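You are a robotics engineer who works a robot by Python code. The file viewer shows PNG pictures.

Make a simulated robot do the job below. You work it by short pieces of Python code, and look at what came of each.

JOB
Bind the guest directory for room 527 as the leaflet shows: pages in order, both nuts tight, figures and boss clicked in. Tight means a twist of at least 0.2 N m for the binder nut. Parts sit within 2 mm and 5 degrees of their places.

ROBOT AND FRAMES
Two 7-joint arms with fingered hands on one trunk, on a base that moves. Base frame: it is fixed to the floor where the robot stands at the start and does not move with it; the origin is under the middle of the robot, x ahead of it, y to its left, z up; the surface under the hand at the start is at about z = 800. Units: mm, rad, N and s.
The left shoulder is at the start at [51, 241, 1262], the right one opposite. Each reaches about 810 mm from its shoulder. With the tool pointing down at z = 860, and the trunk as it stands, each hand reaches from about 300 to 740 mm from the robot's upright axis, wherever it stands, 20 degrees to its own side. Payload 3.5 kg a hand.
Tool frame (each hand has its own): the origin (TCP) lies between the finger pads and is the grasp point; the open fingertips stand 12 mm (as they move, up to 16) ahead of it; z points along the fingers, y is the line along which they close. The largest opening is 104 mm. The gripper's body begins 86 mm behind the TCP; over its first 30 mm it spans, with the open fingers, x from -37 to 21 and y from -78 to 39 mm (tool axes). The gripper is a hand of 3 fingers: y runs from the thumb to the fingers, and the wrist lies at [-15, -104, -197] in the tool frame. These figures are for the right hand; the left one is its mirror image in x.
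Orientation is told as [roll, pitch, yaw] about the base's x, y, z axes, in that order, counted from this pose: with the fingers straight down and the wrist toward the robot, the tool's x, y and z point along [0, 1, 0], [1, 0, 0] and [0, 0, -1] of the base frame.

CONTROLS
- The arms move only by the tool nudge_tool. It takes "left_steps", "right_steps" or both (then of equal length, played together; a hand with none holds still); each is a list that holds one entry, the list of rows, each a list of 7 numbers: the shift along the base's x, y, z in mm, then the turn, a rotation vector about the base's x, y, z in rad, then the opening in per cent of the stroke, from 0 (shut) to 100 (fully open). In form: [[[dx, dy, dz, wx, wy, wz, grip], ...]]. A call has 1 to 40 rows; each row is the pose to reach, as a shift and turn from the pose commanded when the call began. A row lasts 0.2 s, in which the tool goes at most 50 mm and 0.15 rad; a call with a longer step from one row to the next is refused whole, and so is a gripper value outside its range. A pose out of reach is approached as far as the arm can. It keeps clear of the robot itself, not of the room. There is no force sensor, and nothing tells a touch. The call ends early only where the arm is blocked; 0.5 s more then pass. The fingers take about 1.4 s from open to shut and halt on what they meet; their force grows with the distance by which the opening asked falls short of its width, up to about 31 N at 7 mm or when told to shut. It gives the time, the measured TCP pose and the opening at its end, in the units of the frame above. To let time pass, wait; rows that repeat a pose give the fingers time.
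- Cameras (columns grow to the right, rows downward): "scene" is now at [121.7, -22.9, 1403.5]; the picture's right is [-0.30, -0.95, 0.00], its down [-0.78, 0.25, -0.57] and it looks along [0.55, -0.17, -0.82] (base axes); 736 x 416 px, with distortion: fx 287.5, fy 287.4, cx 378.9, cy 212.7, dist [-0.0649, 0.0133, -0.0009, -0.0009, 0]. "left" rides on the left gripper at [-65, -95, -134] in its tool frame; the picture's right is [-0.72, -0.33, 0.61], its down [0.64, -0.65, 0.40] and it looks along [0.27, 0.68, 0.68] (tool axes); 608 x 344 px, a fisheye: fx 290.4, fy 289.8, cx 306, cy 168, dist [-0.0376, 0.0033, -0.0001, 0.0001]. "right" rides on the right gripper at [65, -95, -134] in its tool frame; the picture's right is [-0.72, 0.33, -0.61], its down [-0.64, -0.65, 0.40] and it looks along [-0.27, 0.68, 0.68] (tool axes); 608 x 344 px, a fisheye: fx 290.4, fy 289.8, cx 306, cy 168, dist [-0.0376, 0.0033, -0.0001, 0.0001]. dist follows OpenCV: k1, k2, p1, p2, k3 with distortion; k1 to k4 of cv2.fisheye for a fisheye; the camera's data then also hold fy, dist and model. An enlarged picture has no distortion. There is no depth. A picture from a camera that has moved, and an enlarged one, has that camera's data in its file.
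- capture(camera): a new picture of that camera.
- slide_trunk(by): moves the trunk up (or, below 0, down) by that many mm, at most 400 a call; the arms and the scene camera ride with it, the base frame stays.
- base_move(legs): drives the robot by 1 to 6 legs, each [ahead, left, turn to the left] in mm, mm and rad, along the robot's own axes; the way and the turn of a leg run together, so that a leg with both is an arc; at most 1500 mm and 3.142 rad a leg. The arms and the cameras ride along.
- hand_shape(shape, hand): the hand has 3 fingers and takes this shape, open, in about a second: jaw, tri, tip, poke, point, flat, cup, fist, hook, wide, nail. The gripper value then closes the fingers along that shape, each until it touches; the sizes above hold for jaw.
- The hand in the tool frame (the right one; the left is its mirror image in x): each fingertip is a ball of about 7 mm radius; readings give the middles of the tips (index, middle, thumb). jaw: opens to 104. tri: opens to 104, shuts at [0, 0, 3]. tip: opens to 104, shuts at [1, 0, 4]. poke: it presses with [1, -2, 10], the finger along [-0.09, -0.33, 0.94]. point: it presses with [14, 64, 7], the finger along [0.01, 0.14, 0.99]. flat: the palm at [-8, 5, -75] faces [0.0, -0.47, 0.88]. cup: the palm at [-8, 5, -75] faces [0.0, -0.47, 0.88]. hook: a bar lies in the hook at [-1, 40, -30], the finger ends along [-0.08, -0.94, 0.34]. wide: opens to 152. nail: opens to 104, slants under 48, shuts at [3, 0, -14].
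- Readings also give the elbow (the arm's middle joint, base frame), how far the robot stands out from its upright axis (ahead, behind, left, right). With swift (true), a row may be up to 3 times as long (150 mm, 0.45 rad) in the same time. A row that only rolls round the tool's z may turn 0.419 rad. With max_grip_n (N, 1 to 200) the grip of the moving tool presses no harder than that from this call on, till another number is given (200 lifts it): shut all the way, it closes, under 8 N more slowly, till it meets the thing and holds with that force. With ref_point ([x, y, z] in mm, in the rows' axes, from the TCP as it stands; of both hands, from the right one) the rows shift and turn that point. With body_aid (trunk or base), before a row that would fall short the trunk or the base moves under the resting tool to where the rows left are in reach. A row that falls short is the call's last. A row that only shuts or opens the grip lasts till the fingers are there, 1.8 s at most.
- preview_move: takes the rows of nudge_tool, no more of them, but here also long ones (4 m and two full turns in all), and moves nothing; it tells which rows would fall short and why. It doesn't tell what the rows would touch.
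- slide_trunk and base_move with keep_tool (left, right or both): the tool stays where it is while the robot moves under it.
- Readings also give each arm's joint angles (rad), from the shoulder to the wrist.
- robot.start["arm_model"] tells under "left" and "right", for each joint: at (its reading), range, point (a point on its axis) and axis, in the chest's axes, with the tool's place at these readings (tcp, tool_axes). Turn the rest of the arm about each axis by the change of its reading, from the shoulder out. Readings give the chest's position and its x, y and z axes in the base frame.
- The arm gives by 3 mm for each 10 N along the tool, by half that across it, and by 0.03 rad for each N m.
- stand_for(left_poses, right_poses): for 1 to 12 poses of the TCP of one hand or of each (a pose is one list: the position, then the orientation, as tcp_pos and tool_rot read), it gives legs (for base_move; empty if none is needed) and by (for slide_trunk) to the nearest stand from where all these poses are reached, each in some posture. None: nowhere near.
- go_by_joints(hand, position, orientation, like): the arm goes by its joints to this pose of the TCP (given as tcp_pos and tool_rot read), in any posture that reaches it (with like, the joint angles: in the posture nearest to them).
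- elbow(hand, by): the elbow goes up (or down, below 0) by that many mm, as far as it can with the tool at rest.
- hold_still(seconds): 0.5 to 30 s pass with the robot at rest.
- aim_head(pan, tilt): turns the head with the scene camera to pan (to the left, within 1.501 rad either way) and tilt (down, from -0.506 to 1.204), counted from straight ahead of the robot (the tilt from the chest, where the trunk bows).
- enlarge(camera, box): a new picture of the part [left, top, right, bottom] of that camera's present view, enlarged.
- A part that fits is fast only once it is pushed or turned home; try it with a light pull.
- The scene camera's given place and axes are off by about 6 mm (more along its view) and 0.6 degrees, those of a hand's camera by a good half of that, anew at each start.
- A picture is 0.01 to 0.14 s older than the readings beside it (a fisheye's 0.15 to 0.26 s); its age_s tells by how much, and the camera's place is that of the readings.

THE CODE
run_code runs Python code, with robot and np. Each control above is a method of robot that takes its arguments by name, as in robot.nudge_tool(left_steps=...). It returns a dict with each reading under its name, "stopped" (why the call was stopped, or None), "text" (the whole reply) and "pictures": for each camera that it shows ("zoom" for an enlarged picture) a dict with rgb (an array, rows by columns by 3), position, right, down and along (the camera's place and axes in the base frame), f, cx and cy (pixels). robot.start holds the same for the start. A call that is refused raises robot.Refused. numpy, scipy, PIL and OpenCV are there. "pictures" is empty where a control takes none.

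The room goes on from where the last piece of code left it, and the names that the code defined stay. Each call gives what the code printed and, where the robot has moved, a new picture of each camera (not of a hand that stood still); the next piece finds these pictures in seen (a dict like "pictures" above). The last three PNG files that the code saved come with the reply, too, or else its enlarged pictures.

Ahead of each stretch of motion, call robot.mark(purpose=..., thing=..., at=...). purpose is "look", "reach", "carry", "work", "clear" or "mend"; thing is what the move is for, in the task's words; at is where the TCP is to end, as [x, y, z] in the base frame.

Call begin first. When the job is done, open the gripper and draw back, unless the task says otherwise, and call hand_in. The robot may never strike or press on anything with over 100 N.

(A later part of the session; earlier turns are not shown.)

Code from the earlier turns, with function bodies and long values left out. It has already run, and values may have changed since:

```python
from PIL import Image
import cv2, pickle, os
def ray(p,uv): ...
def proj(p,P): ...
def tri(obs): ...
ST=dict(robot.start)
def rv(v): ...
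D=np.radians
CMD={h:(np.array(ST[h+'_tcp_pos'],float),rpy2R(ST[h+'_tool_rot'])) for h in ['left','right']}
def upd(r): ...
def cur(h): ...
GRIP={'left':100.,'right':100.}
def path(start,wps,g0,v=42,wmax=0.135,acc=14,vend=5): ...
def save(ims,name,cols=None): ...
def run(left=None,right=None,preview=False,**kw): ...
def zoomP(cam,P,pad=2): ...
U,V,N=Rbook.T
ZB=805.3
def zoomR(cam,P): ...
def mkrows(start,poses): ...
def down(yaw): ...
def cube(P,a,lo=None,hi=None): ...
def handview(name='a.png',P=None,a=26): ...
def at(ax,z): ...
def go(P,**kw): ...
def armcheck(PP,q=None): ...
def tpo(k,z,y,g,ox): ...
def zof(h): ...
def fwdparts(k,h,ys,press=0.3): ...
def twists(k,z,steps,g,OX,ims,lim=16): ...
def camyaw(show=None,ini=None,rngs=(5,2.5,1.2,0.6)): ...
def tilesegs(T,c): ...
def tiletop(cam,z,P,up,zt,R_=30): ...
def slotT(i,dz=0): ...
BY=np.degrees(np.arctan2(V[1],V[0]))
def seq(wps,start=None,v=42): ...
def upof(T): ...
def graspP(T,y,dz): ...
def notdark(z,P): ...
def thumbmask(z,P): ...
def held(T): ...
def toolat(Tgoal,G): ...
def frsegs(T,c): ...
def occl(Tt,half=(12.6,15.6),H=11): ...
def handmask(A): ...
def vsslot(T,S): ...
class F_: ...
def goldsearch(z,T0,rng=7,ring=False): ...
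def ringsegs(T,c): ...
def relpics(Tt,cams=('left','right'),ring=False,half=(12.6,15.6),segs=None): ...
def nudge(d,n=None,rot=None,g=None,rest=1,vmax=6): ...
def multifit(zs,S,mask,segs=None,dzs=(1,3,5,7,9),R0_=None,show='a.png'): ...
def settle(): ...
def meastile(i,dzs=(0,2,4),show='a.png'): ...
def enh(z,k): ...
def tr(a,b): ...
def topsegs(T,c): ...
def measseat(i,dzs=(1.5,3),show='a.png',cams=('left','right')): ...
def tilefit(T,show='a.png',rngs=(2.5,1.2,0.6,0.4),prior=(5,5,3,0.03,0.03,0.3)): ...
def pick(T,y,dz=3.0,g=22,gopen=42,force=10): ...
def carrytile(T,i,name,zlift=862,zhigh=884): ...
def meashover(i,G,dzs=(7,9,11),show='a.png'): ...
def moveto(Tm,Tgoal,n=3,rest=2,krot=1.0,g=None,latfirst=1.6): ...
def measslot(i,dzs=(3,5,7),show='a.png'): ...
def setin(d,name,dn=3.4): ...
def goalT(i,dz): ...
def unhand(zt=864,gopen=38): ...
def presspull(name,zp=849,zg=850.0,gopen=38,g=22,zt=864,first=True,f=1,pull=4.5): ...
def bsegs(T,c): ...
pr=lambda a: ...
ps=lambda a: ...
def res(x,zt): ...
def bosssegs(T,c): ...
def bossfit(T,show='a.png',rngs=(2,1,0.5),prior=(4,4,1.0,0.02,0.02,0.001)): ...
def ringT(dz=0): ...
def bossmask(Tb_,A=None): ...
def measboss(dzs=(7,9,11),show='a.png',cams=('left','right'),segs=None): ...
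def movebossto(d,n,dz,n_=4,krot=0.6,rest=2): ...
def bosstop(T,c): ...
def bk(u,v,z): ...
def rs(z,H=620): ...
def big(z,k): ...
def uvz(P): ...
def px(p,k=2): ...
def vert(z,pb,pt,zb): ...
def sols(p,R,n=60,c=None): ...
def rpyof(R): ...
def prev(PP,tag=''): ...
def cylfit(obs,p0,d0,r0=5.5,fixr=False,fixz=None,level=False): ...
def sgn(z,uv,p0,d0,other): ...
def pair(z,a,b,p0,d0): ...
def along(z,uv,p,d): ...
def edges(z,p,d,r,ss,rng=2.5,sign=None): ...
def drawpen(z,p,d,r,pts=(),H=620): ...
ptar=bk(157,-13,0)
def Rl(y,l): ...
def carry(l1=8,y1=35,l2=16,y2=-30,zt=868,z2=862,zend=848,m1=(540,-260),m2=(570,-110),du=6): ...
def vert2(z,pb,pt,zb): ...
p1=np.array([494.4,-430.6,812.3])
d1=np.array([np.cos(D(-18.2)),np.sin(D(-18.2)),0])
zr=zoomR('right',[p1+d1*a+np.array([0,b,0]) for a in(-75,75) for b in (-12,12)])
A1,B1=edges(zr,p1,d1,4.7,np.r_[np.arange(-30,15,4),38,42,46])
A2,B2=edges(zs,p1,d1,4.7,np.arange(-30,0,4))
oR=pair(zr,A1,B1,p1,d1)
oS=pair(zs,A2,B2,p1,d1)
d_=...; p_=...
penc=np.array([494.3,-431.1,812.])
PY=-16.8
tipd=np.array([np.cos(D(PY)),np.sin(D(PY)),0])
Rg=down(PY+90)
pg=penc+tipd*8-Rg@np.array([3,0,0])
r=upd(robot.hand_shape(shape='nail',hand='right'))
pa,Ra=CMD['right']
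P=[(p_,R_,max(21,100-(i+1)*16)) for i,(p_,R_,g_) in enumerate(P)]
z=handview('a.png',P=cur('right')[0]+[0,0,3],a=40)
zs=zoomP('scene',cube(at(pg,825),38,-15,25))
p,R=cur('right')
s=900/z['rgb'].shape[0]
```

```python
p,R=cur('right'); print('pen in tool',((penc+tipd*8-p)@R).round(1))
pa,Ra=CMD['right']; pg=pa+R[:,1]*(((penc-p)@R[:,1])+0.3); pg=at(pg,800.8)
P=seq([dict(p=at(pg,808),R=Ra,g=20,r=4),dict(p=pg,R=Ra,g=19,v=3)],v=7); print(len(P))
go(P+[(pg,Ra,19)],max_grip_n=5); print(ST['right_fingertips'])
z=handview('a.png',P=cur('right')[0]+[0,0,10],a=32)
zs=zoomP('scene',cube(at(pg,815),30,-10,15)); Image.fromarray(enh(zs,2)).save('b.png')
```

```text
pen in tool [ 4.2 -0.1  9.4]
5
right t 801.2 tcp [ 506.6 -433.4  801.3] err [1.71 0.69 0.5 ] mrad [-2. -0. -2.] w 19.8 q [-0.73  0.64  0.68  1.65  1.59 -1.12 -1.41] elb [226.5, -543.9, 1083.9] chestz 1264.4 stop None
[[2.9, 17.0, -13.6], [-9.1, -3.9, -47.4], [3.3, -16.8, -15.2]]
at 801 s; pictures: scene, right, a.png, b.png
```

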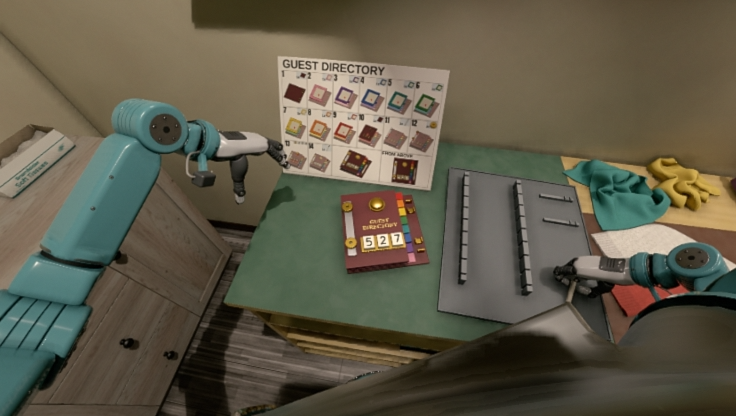

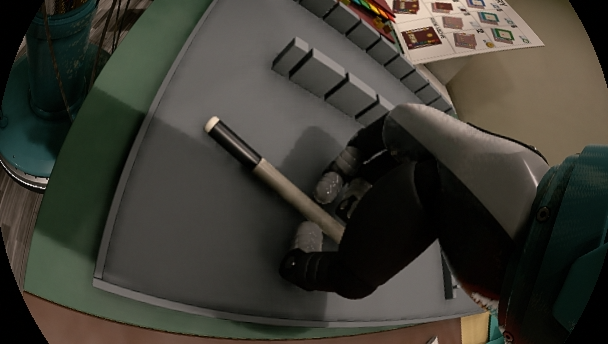

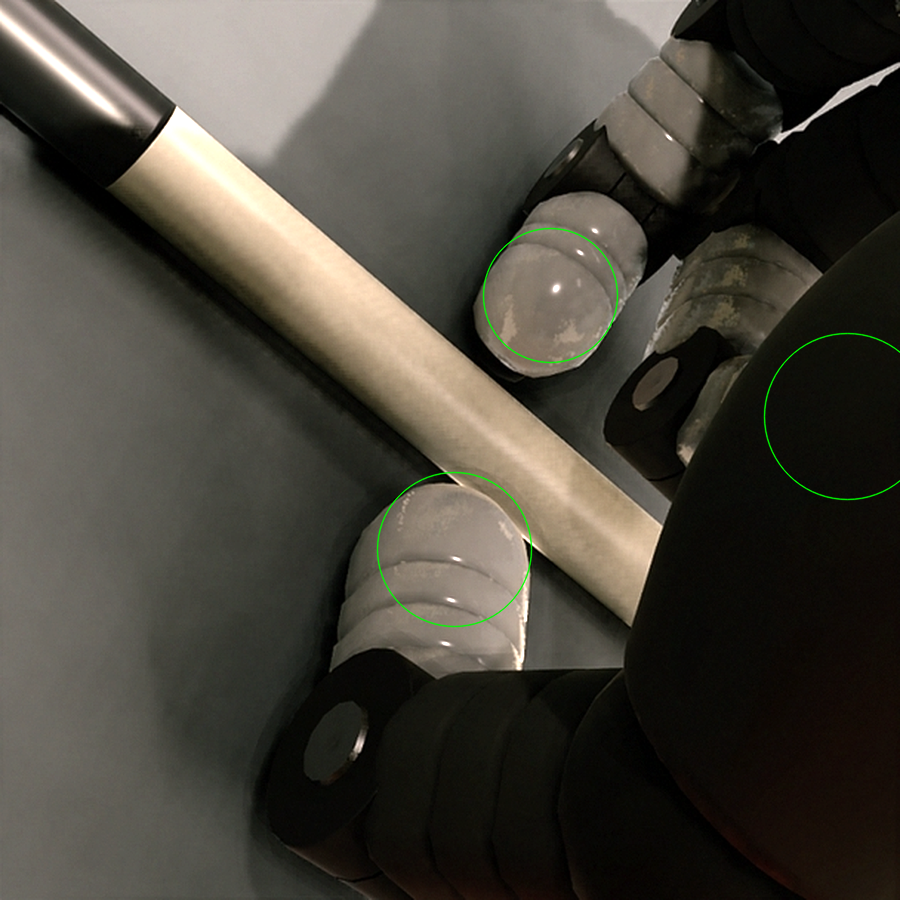

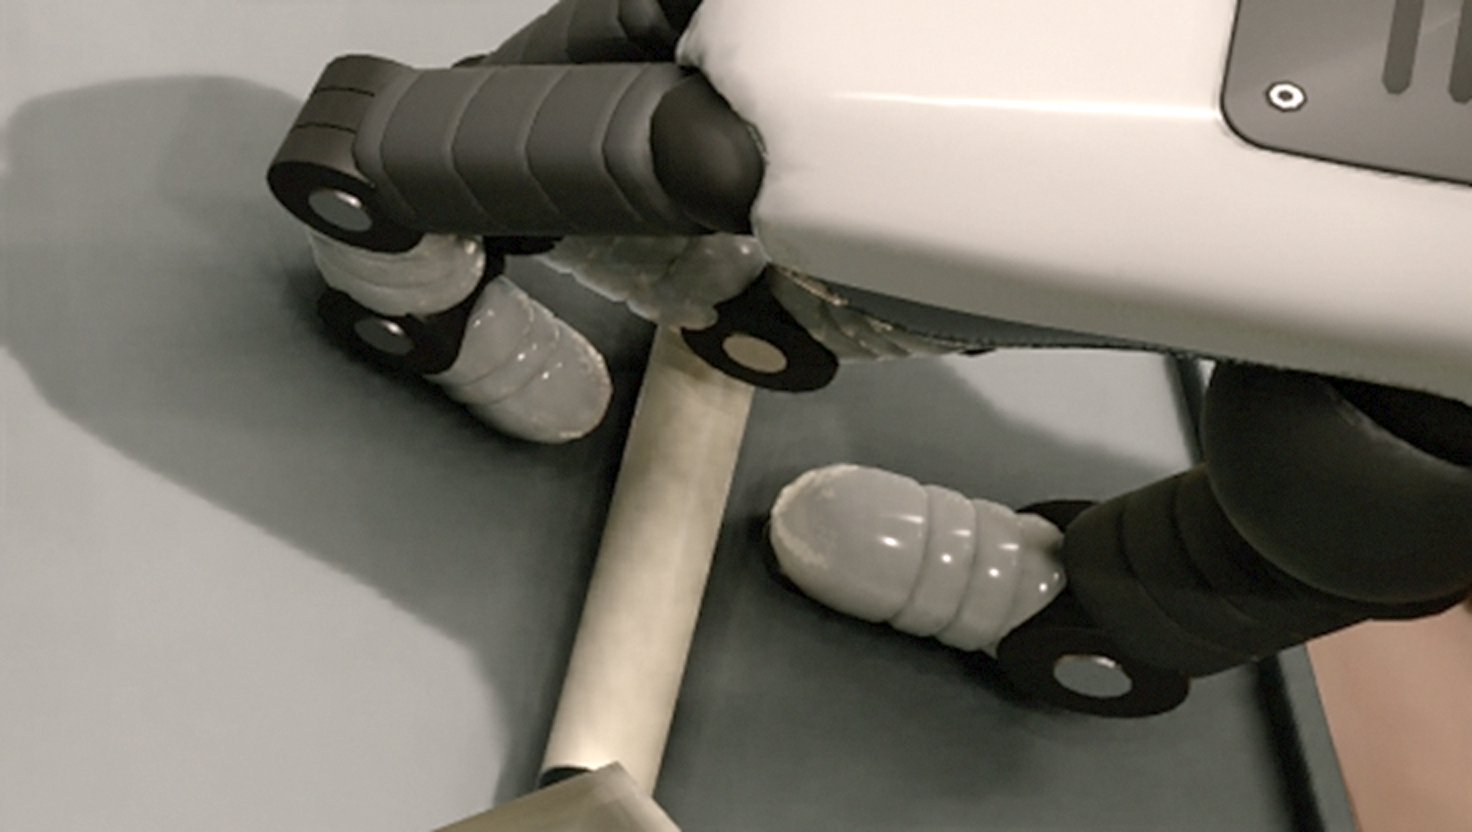

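```python
pa,Ra=CMD['right']
go([(at(pa,799.6),Ra,19),(at(pa,798.6),Ra,19),(at(pa,798.6),Ra,19)]); print(ST['right_fingertips'])
```

```text
right t 801.9 tcp [ 506.5 -433.4  801. ] err [1.61 0.69 2.4 ] mrad [ 1. -7.  0.] w 20.4 q [-0.73  0.64  0.68  1.65  1.6  -1.12 -1.41] elb [226.5, -543.9, 1083.9] chestz 1264.4 stop None
[[2.9, 17.0, -13.6], [-9.1, -3.9, -47.4], [3.5, -17.5, -15.8]]
at 802 s; pictures: scene
```

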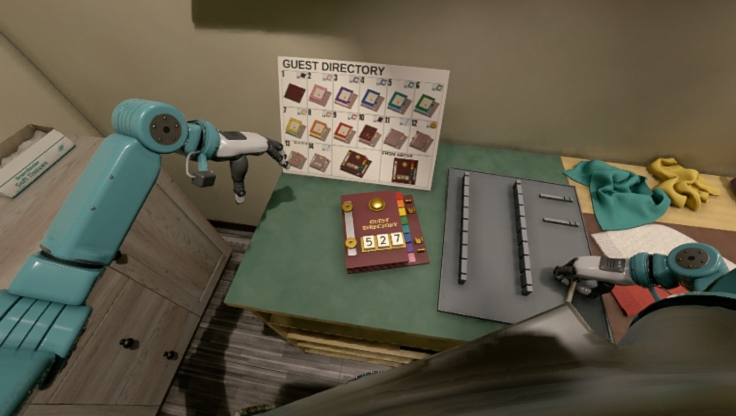

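```python
pa,Ra=CMD['right']
go([(at(pa,799.6),Ra,0)]*4,max_grip_n=5); print(ST['right_fingertips'])
z=handview('a.png',P=cur('right')[0]+[0,0,10],a=32)
zs=zoomP('scene',cube(at(pg,815),30,-10,15)); Image.fromarray(enh(zs,2)).save('b.png')
```

```text
right t 803.2 tcp [ 506.4 -433.7  801.2] err [1.51 0.39 1.6 ] mrad [ 2. -5.  0.] w 8.7 q [-0.73  0.64  0.68  1.65  1.59 -1.12 -1.41] elb [226.5, -543.9, 1083.9] chestz 1264.3 stop None
[[3.2, 10.0, -14.3], [-9.2, -4.2, -47.7], [1.1, -13.5, -14.7]]
at 803 s; pictures: scene, right, a.png, b.png
```

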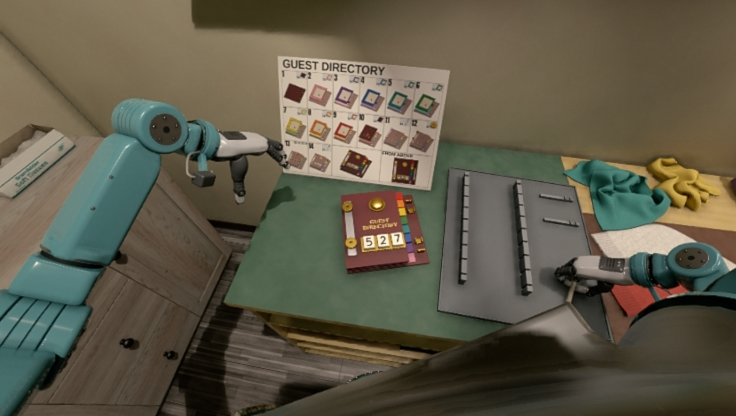

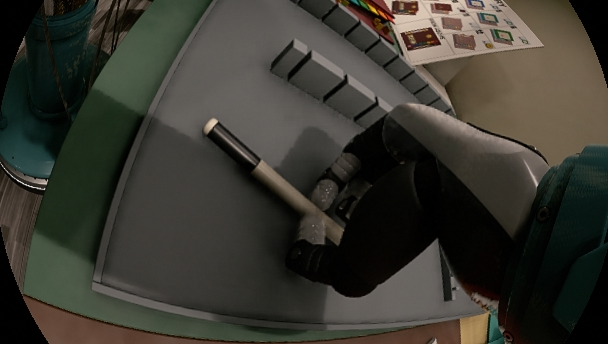

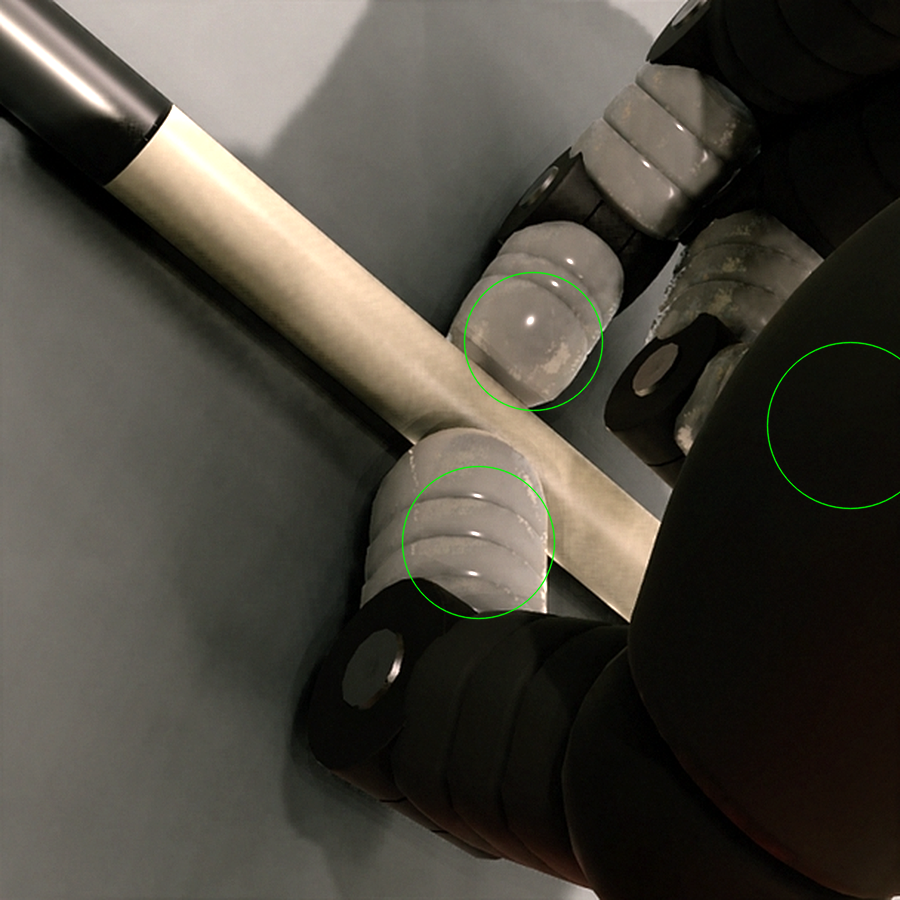

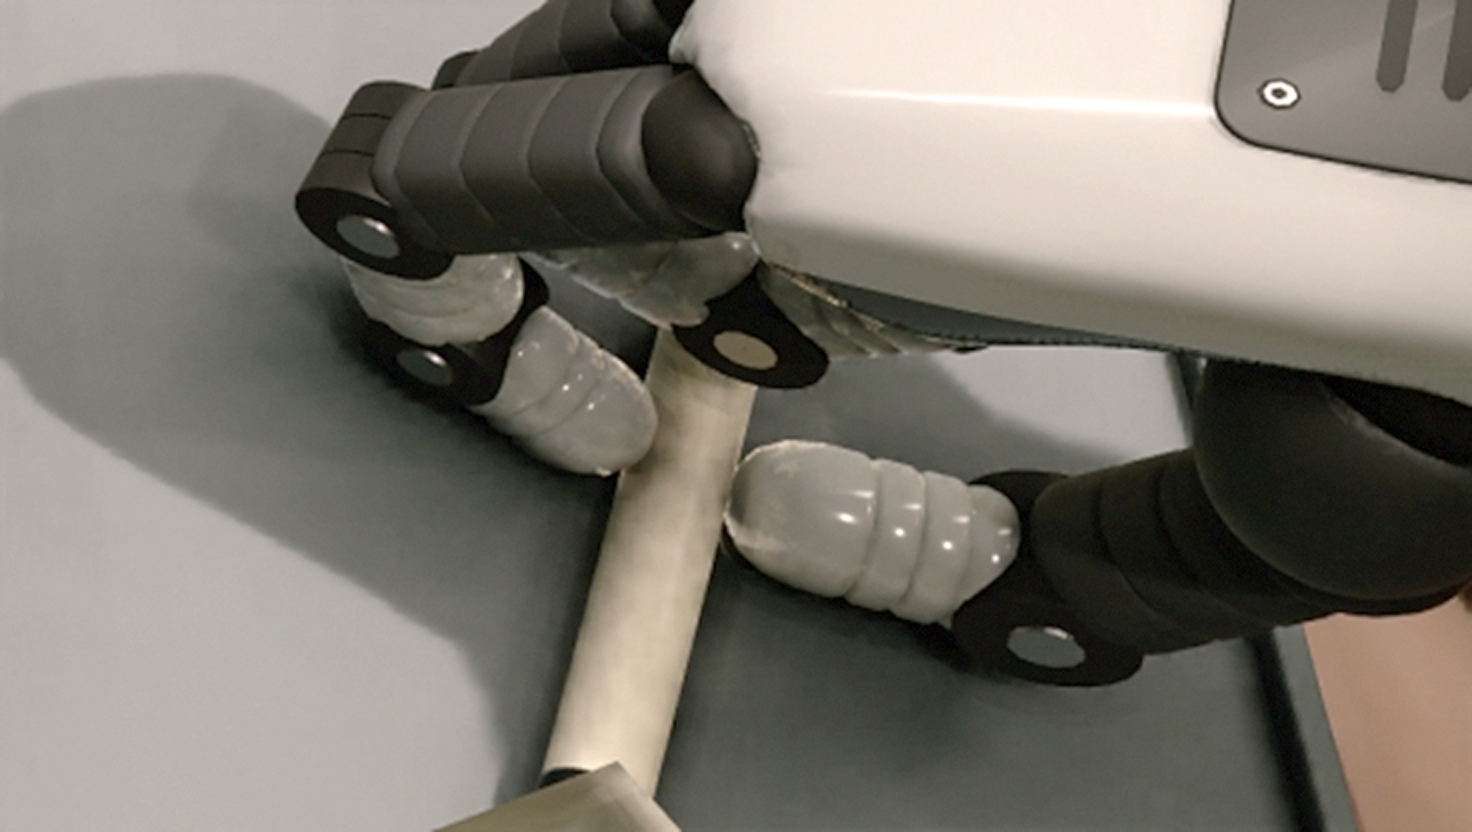

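```python
pa,Ra=CMD['right']
robot.mark(purpose='carry',thing='pen',at=[float(x) for x in at(ptar,812)])
go([(at(pa,zz_),Ra,0) for zz_ in (803,809,817,825,831,831)]); print(ST['right_fingertips'])
p1=penc+[0,0,30]
zr=zoomR('right',[p1+tipd*a+np.array([0,b,0]) for a in(-75,45) for b in (-12,12)])
zs=zoomP('scene',[p1+tipd*a+np.array([0,b,0]) for a in(-45,75) for b in (-15,15)])
Image.fromarray(drawpen(zr,p1,tipd,5,H=1000)).save('a.png'); Image.fromarray(drawpen(zs,p1,tipd,5,H=832)).save('b.png')
```

```text
right t 804.6 tcp [ 506.6 -434.8  830.8] err [ 1.71 -0.71 -0.2 ] mrad [-2. -1. -2.] w 7.0 q [-0.79  0.65  0.76  1.74  1.61 -1.16 -1.34] elb [218.5, -552.9, 1099.3] chestz 1264.3 stop None
[[4.2, 9.2, -14.5], [-9.4, -2.6, -56.9], [2.0, -12.8, -16.0]]
at 805 s; pictures: scene, right, a.png, b.png
```

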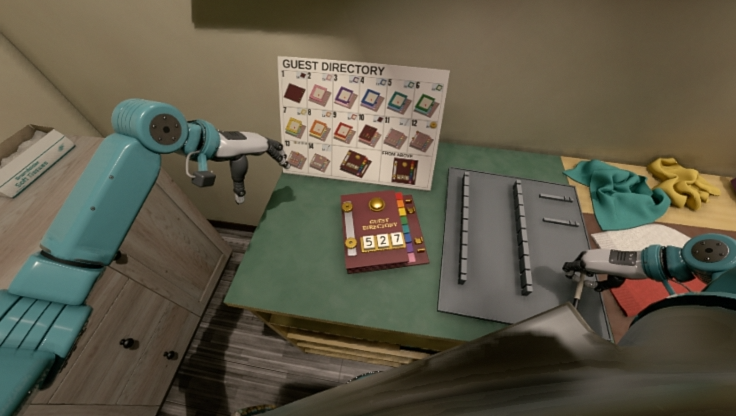

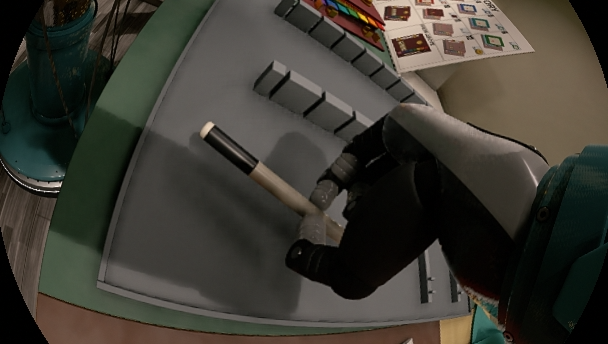

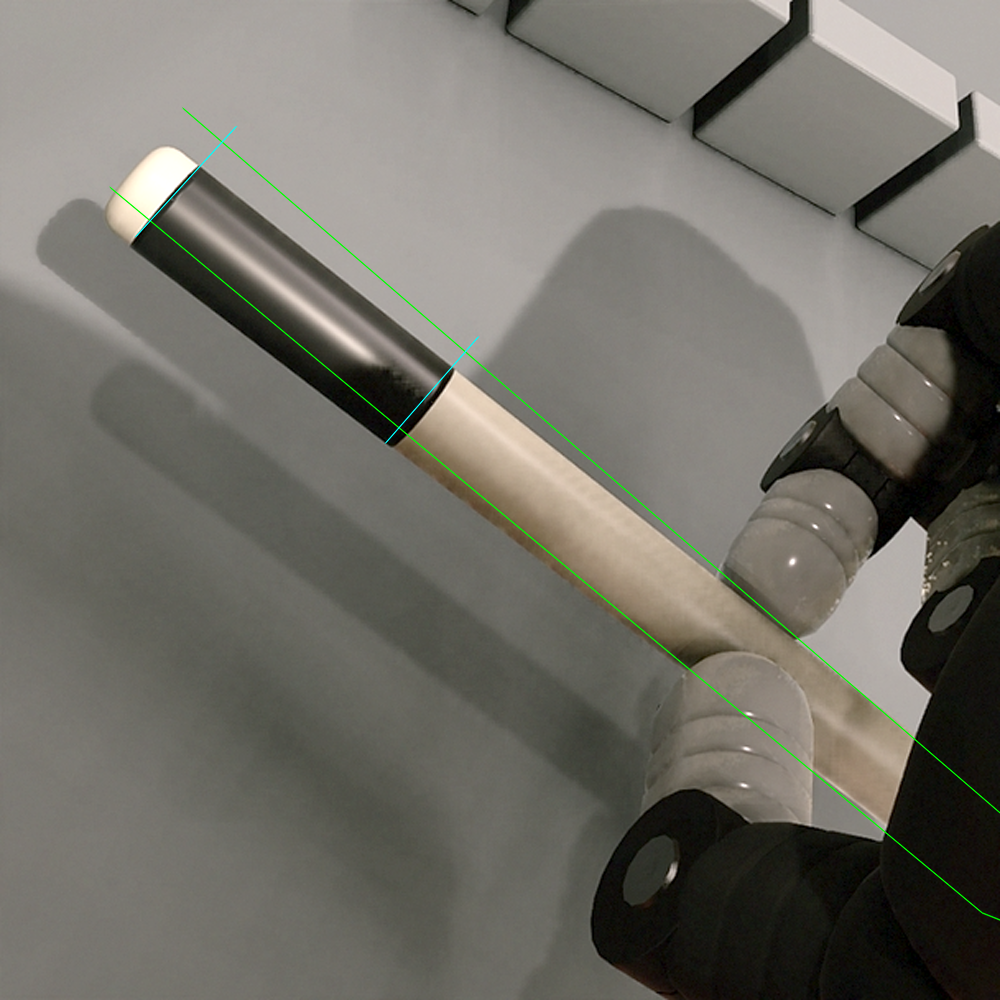

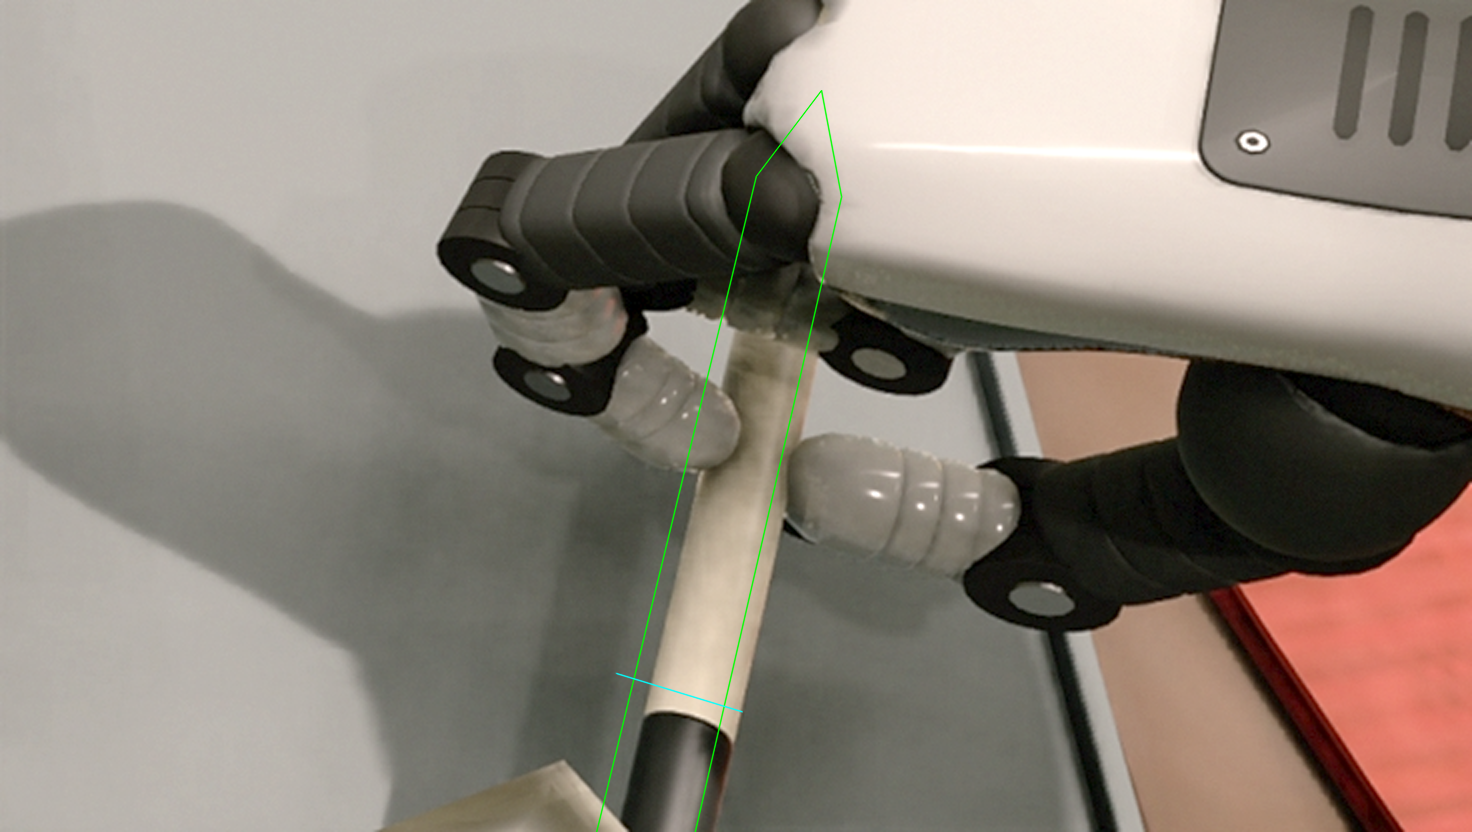

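```python
k1=1000/zr['rgb'].shape[0]
oR=pair(zr,px([(200,166),(455,371),(795,638),(912,735)],k1),px([(132,243),(393,447),(683,666),(884,828)],k1),p1,tipd)
oS=pair(zs,px([(644,715),(697,475),(733,340)]),px([(735,742),(784,520),(814,365)]),p1,tipd)
p_,d_,r_,e_=cylfit(oR+oS,p1,tipd); s0=along(zr,px([(455,371),(393,447)],k1),p_,d_).mean()+35; p_=p_+d_*s0
p,R=cur('right'); print(p_.round(1),d_.round(3),r_,e_); print('in tool',((p_-p)@R).round(1),(d_@R).round(3), along(zr,px([(200,166),(132,243)],k1),p_,d_))
PENH=((p_-p)@R,d_@R)
pa,Ra=CMD['right']; LEAN=33
def toolfor(c,dirv,lean,H=None):
    """tool pose that puts the pen centre at c, pointing along dirv, hand leaned"""
    H=H or PENH; R=Rl(BY-90,lean); a=R@H[1]; w=np.cross(a,dirv); R=rv(w/np.linalg.norm(w)*np.arcsin(np.linalg.norm(w)))@R
    return c-R@H[0],R
pf,Rf=toolfor(bk(156.5,1.5,ZB+15),-V,LEAN); print(pf,uvz(pf))
def carry(l1=12,y1=35,l2=28,y2=-32,zt=856,z2=850,up=22,m1=(540,-260),m2=(566,-112),du=3):
    P=path((pa,Ra),[dict(p=at(pa,zt),R=Ra,g=0,r=18),dict(p=at(m1,zt+3),R=Rl(y1,l1),g=0,r=70),dict(p=at(m2,z2),R=Rl(y2,l2),g=0,r=45),dict(p=pf+U*du+[0,0,up],R=Rf,g=0)],0,v=32)
    return P
P=carry(); print(len(P)); prev(P+[(pf,Rf,0)]); armcheck(P+[(pf,Rf,0)])
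for p2,R_,g_ in P:
    print(p2.round(0),[uvz(p2+R_@(PENH[0]+PENH[1]*a)).round(0)[0].tolist() for a in (-70,70)],'index joint z',(p2+R_@[3,32,-18])[2].round(0)-9,(p2+R_@[3,42,-36])[2].round(0)-9)
```

```text
[ 494.3 -432.7  842.8] [ 0.96 -0.27  0.03] 4.885689913086024 0.3412660700242256
in tool [ 12.3  -1.6 -12. ] [-1.    0.02 -0.03] [-65.67 -65.83]
[548.32 -58.23 809.26] [[150.88 -10.54 809.26]]
22
 every row is in reach
left clear 231 leaflet 96 ik err 0.0 max joint speed 1.5 min|q6| 1.03 q end [ 0.3  -0.02  0.    1.66 -0.1  -1.88  1.76] elbow [ 314. -238.  975.]
[ 505. -434.  842.] [[425.0, -267.0, 853.0], [514.0, -159.0, 856.0]] index joint z 851.0 869.0
[ 508. -419.  856.] [[409.0, -255.0, 867.0], [504.0, -152.0, 870.0]] index joint z 865.0 883.0
[ 514. -389.  857.] [[377.0, -230.0, 868.0], [483.0, -139.0, 870.0]] index joint z 864.0 882.0
[ 520. -359.  857.] [[346.0, -204.0, 869.0], [462.0, -126.0, 870.0]] index joint z 863.0 880.0
[ 526. -328.  858.] [[316.0, -178.0, 870.0], [440.0, -113.0, 871.0]] index joint z 863.0 879.0
[ 532. -298.  858.] [[287.0, -151.0, 870.0], [418.0, -102.0, 871.0]] index joint z 862.0 878.0
[ 537. -272.  858.] [[261.0, -125.0, 870.0], [398.0, -93.0, 871.0]] index joint z 861.0 876.0
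[ 542. -249.  858.] [[241.0, -101.0, 870.0], [380.0, -86.0, 870.0]] index joint z 859.0 874.0
[ 545. -230.  857.] [[225.0, -79.0, 870.0], [365.0, -82.0, 869.0]] index joint z 857.0 872.0
[ 548. -213.  856.] [[212.0, -59.0, 870.0], [351.0, -80.0, 867.0]] index joint z 855.0 870.0
[ 551. -197.  855.] [[201.0, -40.0, 869.0], [336.0, -78.0, 866.0]] index joint z 853.0 867.0
[ 554. -181.  854.] [[192.0, -21.0, 868.0], [320.0, -75.0, 865.0]] index joint z 851.0 864.0
[ 557. -165.  853.] [[183.0, -2.0, 867.0], [304.0, -73.0, 864.0]] index joint z 849.0 862.0
[ 559. -149.  852.] [[176.0, 16.0, 865.0], [287.0, -69.0, 863.0]] index joint z 847.0 859.0
[ 562. -133.  851.] [[170.0, 33.0, 863.0], [269.0, -66.0, 863.0]] index joint z 845.0 856.0
[ 564. -118.  850.] [[165.0, 47.0, 861.0], [251.0, -64.0, 861.0]] index joint z 842.0 853.0
[ 563. -105.  847.] [[162.0, 57.0, 858.0], [233.0, -64.0, 859.0]] index joint z 838.0 850.0
[560. -94. 843.] [[161.0, 63.0, 855.0], [216.0, -65.0, 855.0]] index joint z 834.0 845.0
[557. -84. 840.] [[160.0, 67.0, 851.0], [198.0, -67.0, 851.0]] index joint z 830.0 840.0
[553. -73. 836.] [[160.0, 70.0, 847.0], [181.0, -68.0, 847.0]] index joint z 825.0 835.0
[551. -65. 833.] [[160.0, 71.0, 844.0], [166.0, -69.0, 844.0]] index joint z 822.0 831.0
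[550. -61. 831.] [[160.0, 72.0, 842.0], [160.0, -68.0, 842.0]] index joint z 820.0 830.0
at 805 s; pictures: scene
```

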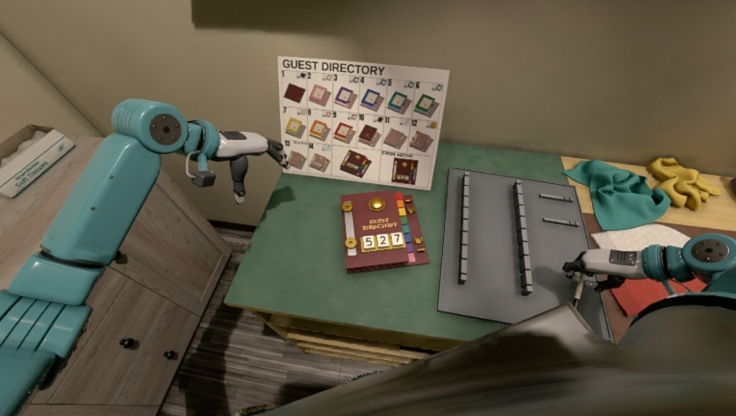

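```python
P=carry(z2=853,up=18,du=2); 
if run(right=mkrows(CMD['right'],P),preview=True):
    go(P+[P[-1]]*2); print(ST['right_fingertips'])
p,R=cur('right'); pc=p+R@PENH[0]; dc=R@PENH[1]; print(uvz(pc))
box=lambda a,b,lo=-30,w=18:[pc+dc*s+U*x+np.array([0,0,h]) for s in (a,b) for x in (-w,w) for h in (lo,8)]
zr=zoomR('right',box(-80,20)); zs=zoomP('scene',box(-80,80))
Image.fromarray(drawpen(zr,pc,dc,5,H=1000)).save('a.png'); Image.fromarray(drawpen(zs,pc,dc,5,H=832)).save('b.png')
```

```text
22 rows; every row is in reach
right t 809.6 tcp [549.8 -60.3 827.1] err [ 0.67 -0.25 -0.16] mrad [3. 1. 2.] w 6.9 q [ 0.34  0.2  -0.2   1.71  0.18 -1.93  2.  ] elb [353.3, -283.4, 982.5] chestz 1264.8 stop None
[[4.2, 9.2, -14.5], [-9.4, -2.6, -56.9], [2.0, -12.8, -16.0]]
[[159.01   2.03 838.12]]
at 810 s; pictures: scene, right, a.png, b.png
```

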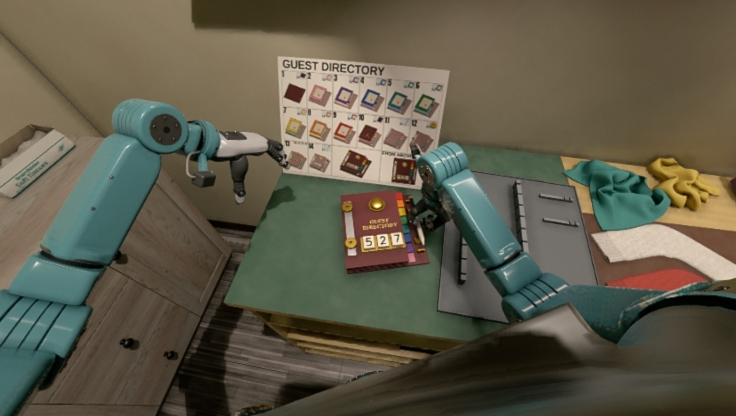

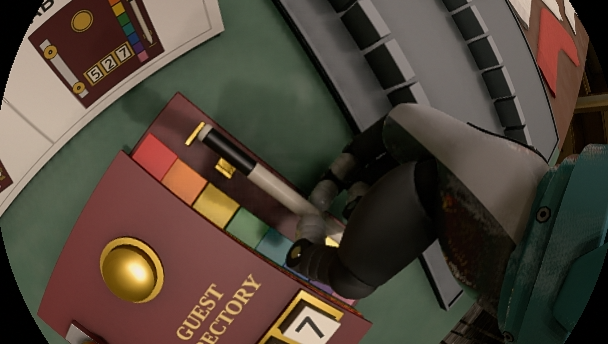

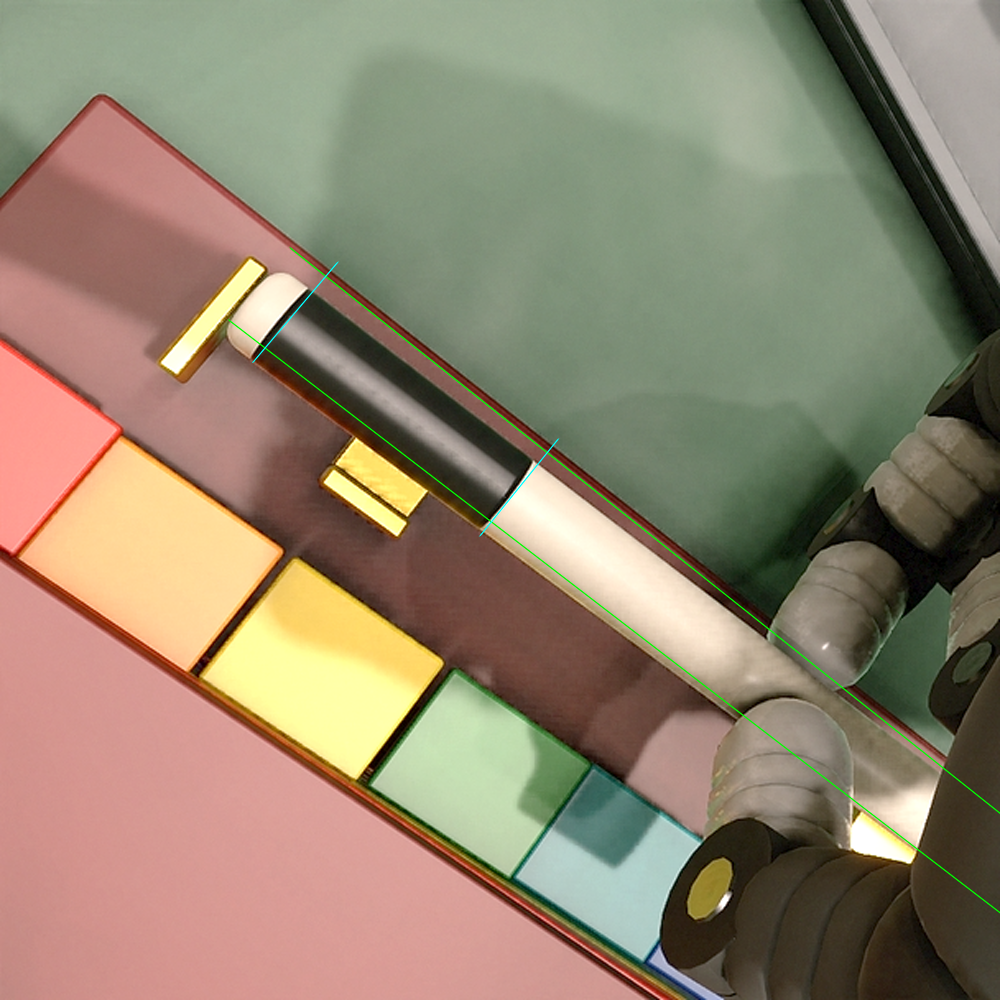

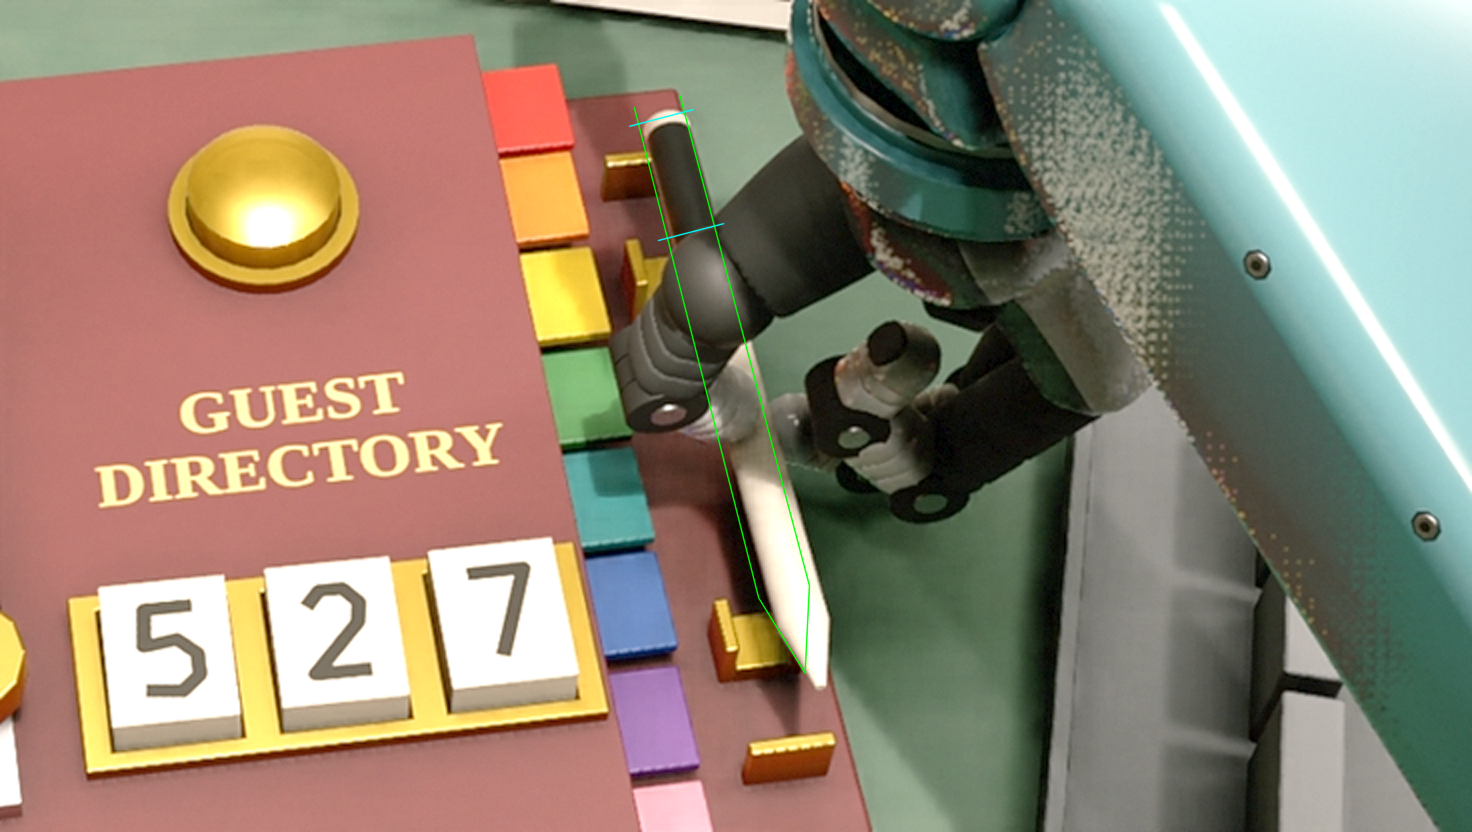

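```python
HU=158.2
def holder_segs():
    S_=[]
    def rect(x0,x1,y0,y1,h):
        c=[(x0,y0,h),(x1,y0,h),(x1,y1,h),(x0,y1,h)]; return [(c[i],c[(i+1)%4]) for i in range(4)]
    for sg in (1,-1):
        for sx in (1,-1): S_+=rect(sx*5.8,sx*8.25,sg*39.4,sg*51.0,13)
        S_+=rect(-8.25,8.25,sg*71.5,sg*74,13)
    return S_
HSEG=holder_segs(); TH0=(bk(HU,0,ZB),np.c_[U,V,[0,0,1.]])
def drawall(z,off,pc,dc,H):
    im=drawpen(z,pc,dc,5,H=H); k=H/z['rgb'].shape[0]
    for a,b in HSEG:
        e=((proj(z,TH0[0]+(np.array([a,b],float)+off)@TH0[1].T)+.5)*k-.5)*16; cv2.line(im,tuple(int(x) for x in e[0]),tuple(int(x) for x in e[1]),(255,0,255),1,cv2.LINE_AA,4)
    return im
def hb(v0,v1,z1=40,w=12): return [bk(HU+x,v,ZB+h) for x in(-w,w) for v in (v0,v1) for h in (5,z1)]
zr=zoomR('right',hb(32,78)); zl=zoomP('left',hb(20,78)); zs=zoomP('scene',hb(-78,-35)); zs2=zoomP('scene',hb(35,78))
Image.fromarray(drawall(zr,np.zeros(3),pc,dc,1216)).save('a.png'); Image.fromarray(drawall(zl,np.zeros(3),pc,dc,1216)).save('b.png')
save([drawall(zs,np.zeros(3),pc,dc,832),drawall(zs2,np.zeros(3),pc,dc,832)],'c.png',1); print(zr['rgb'].shape,zl['rgb'].shape,zs['rgb'].shape)
```

```text
(608, 608, 3) (608, 608, 3) (416, 736, 3)
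at 810 s; pictures: a.png, b.png, c.png
```

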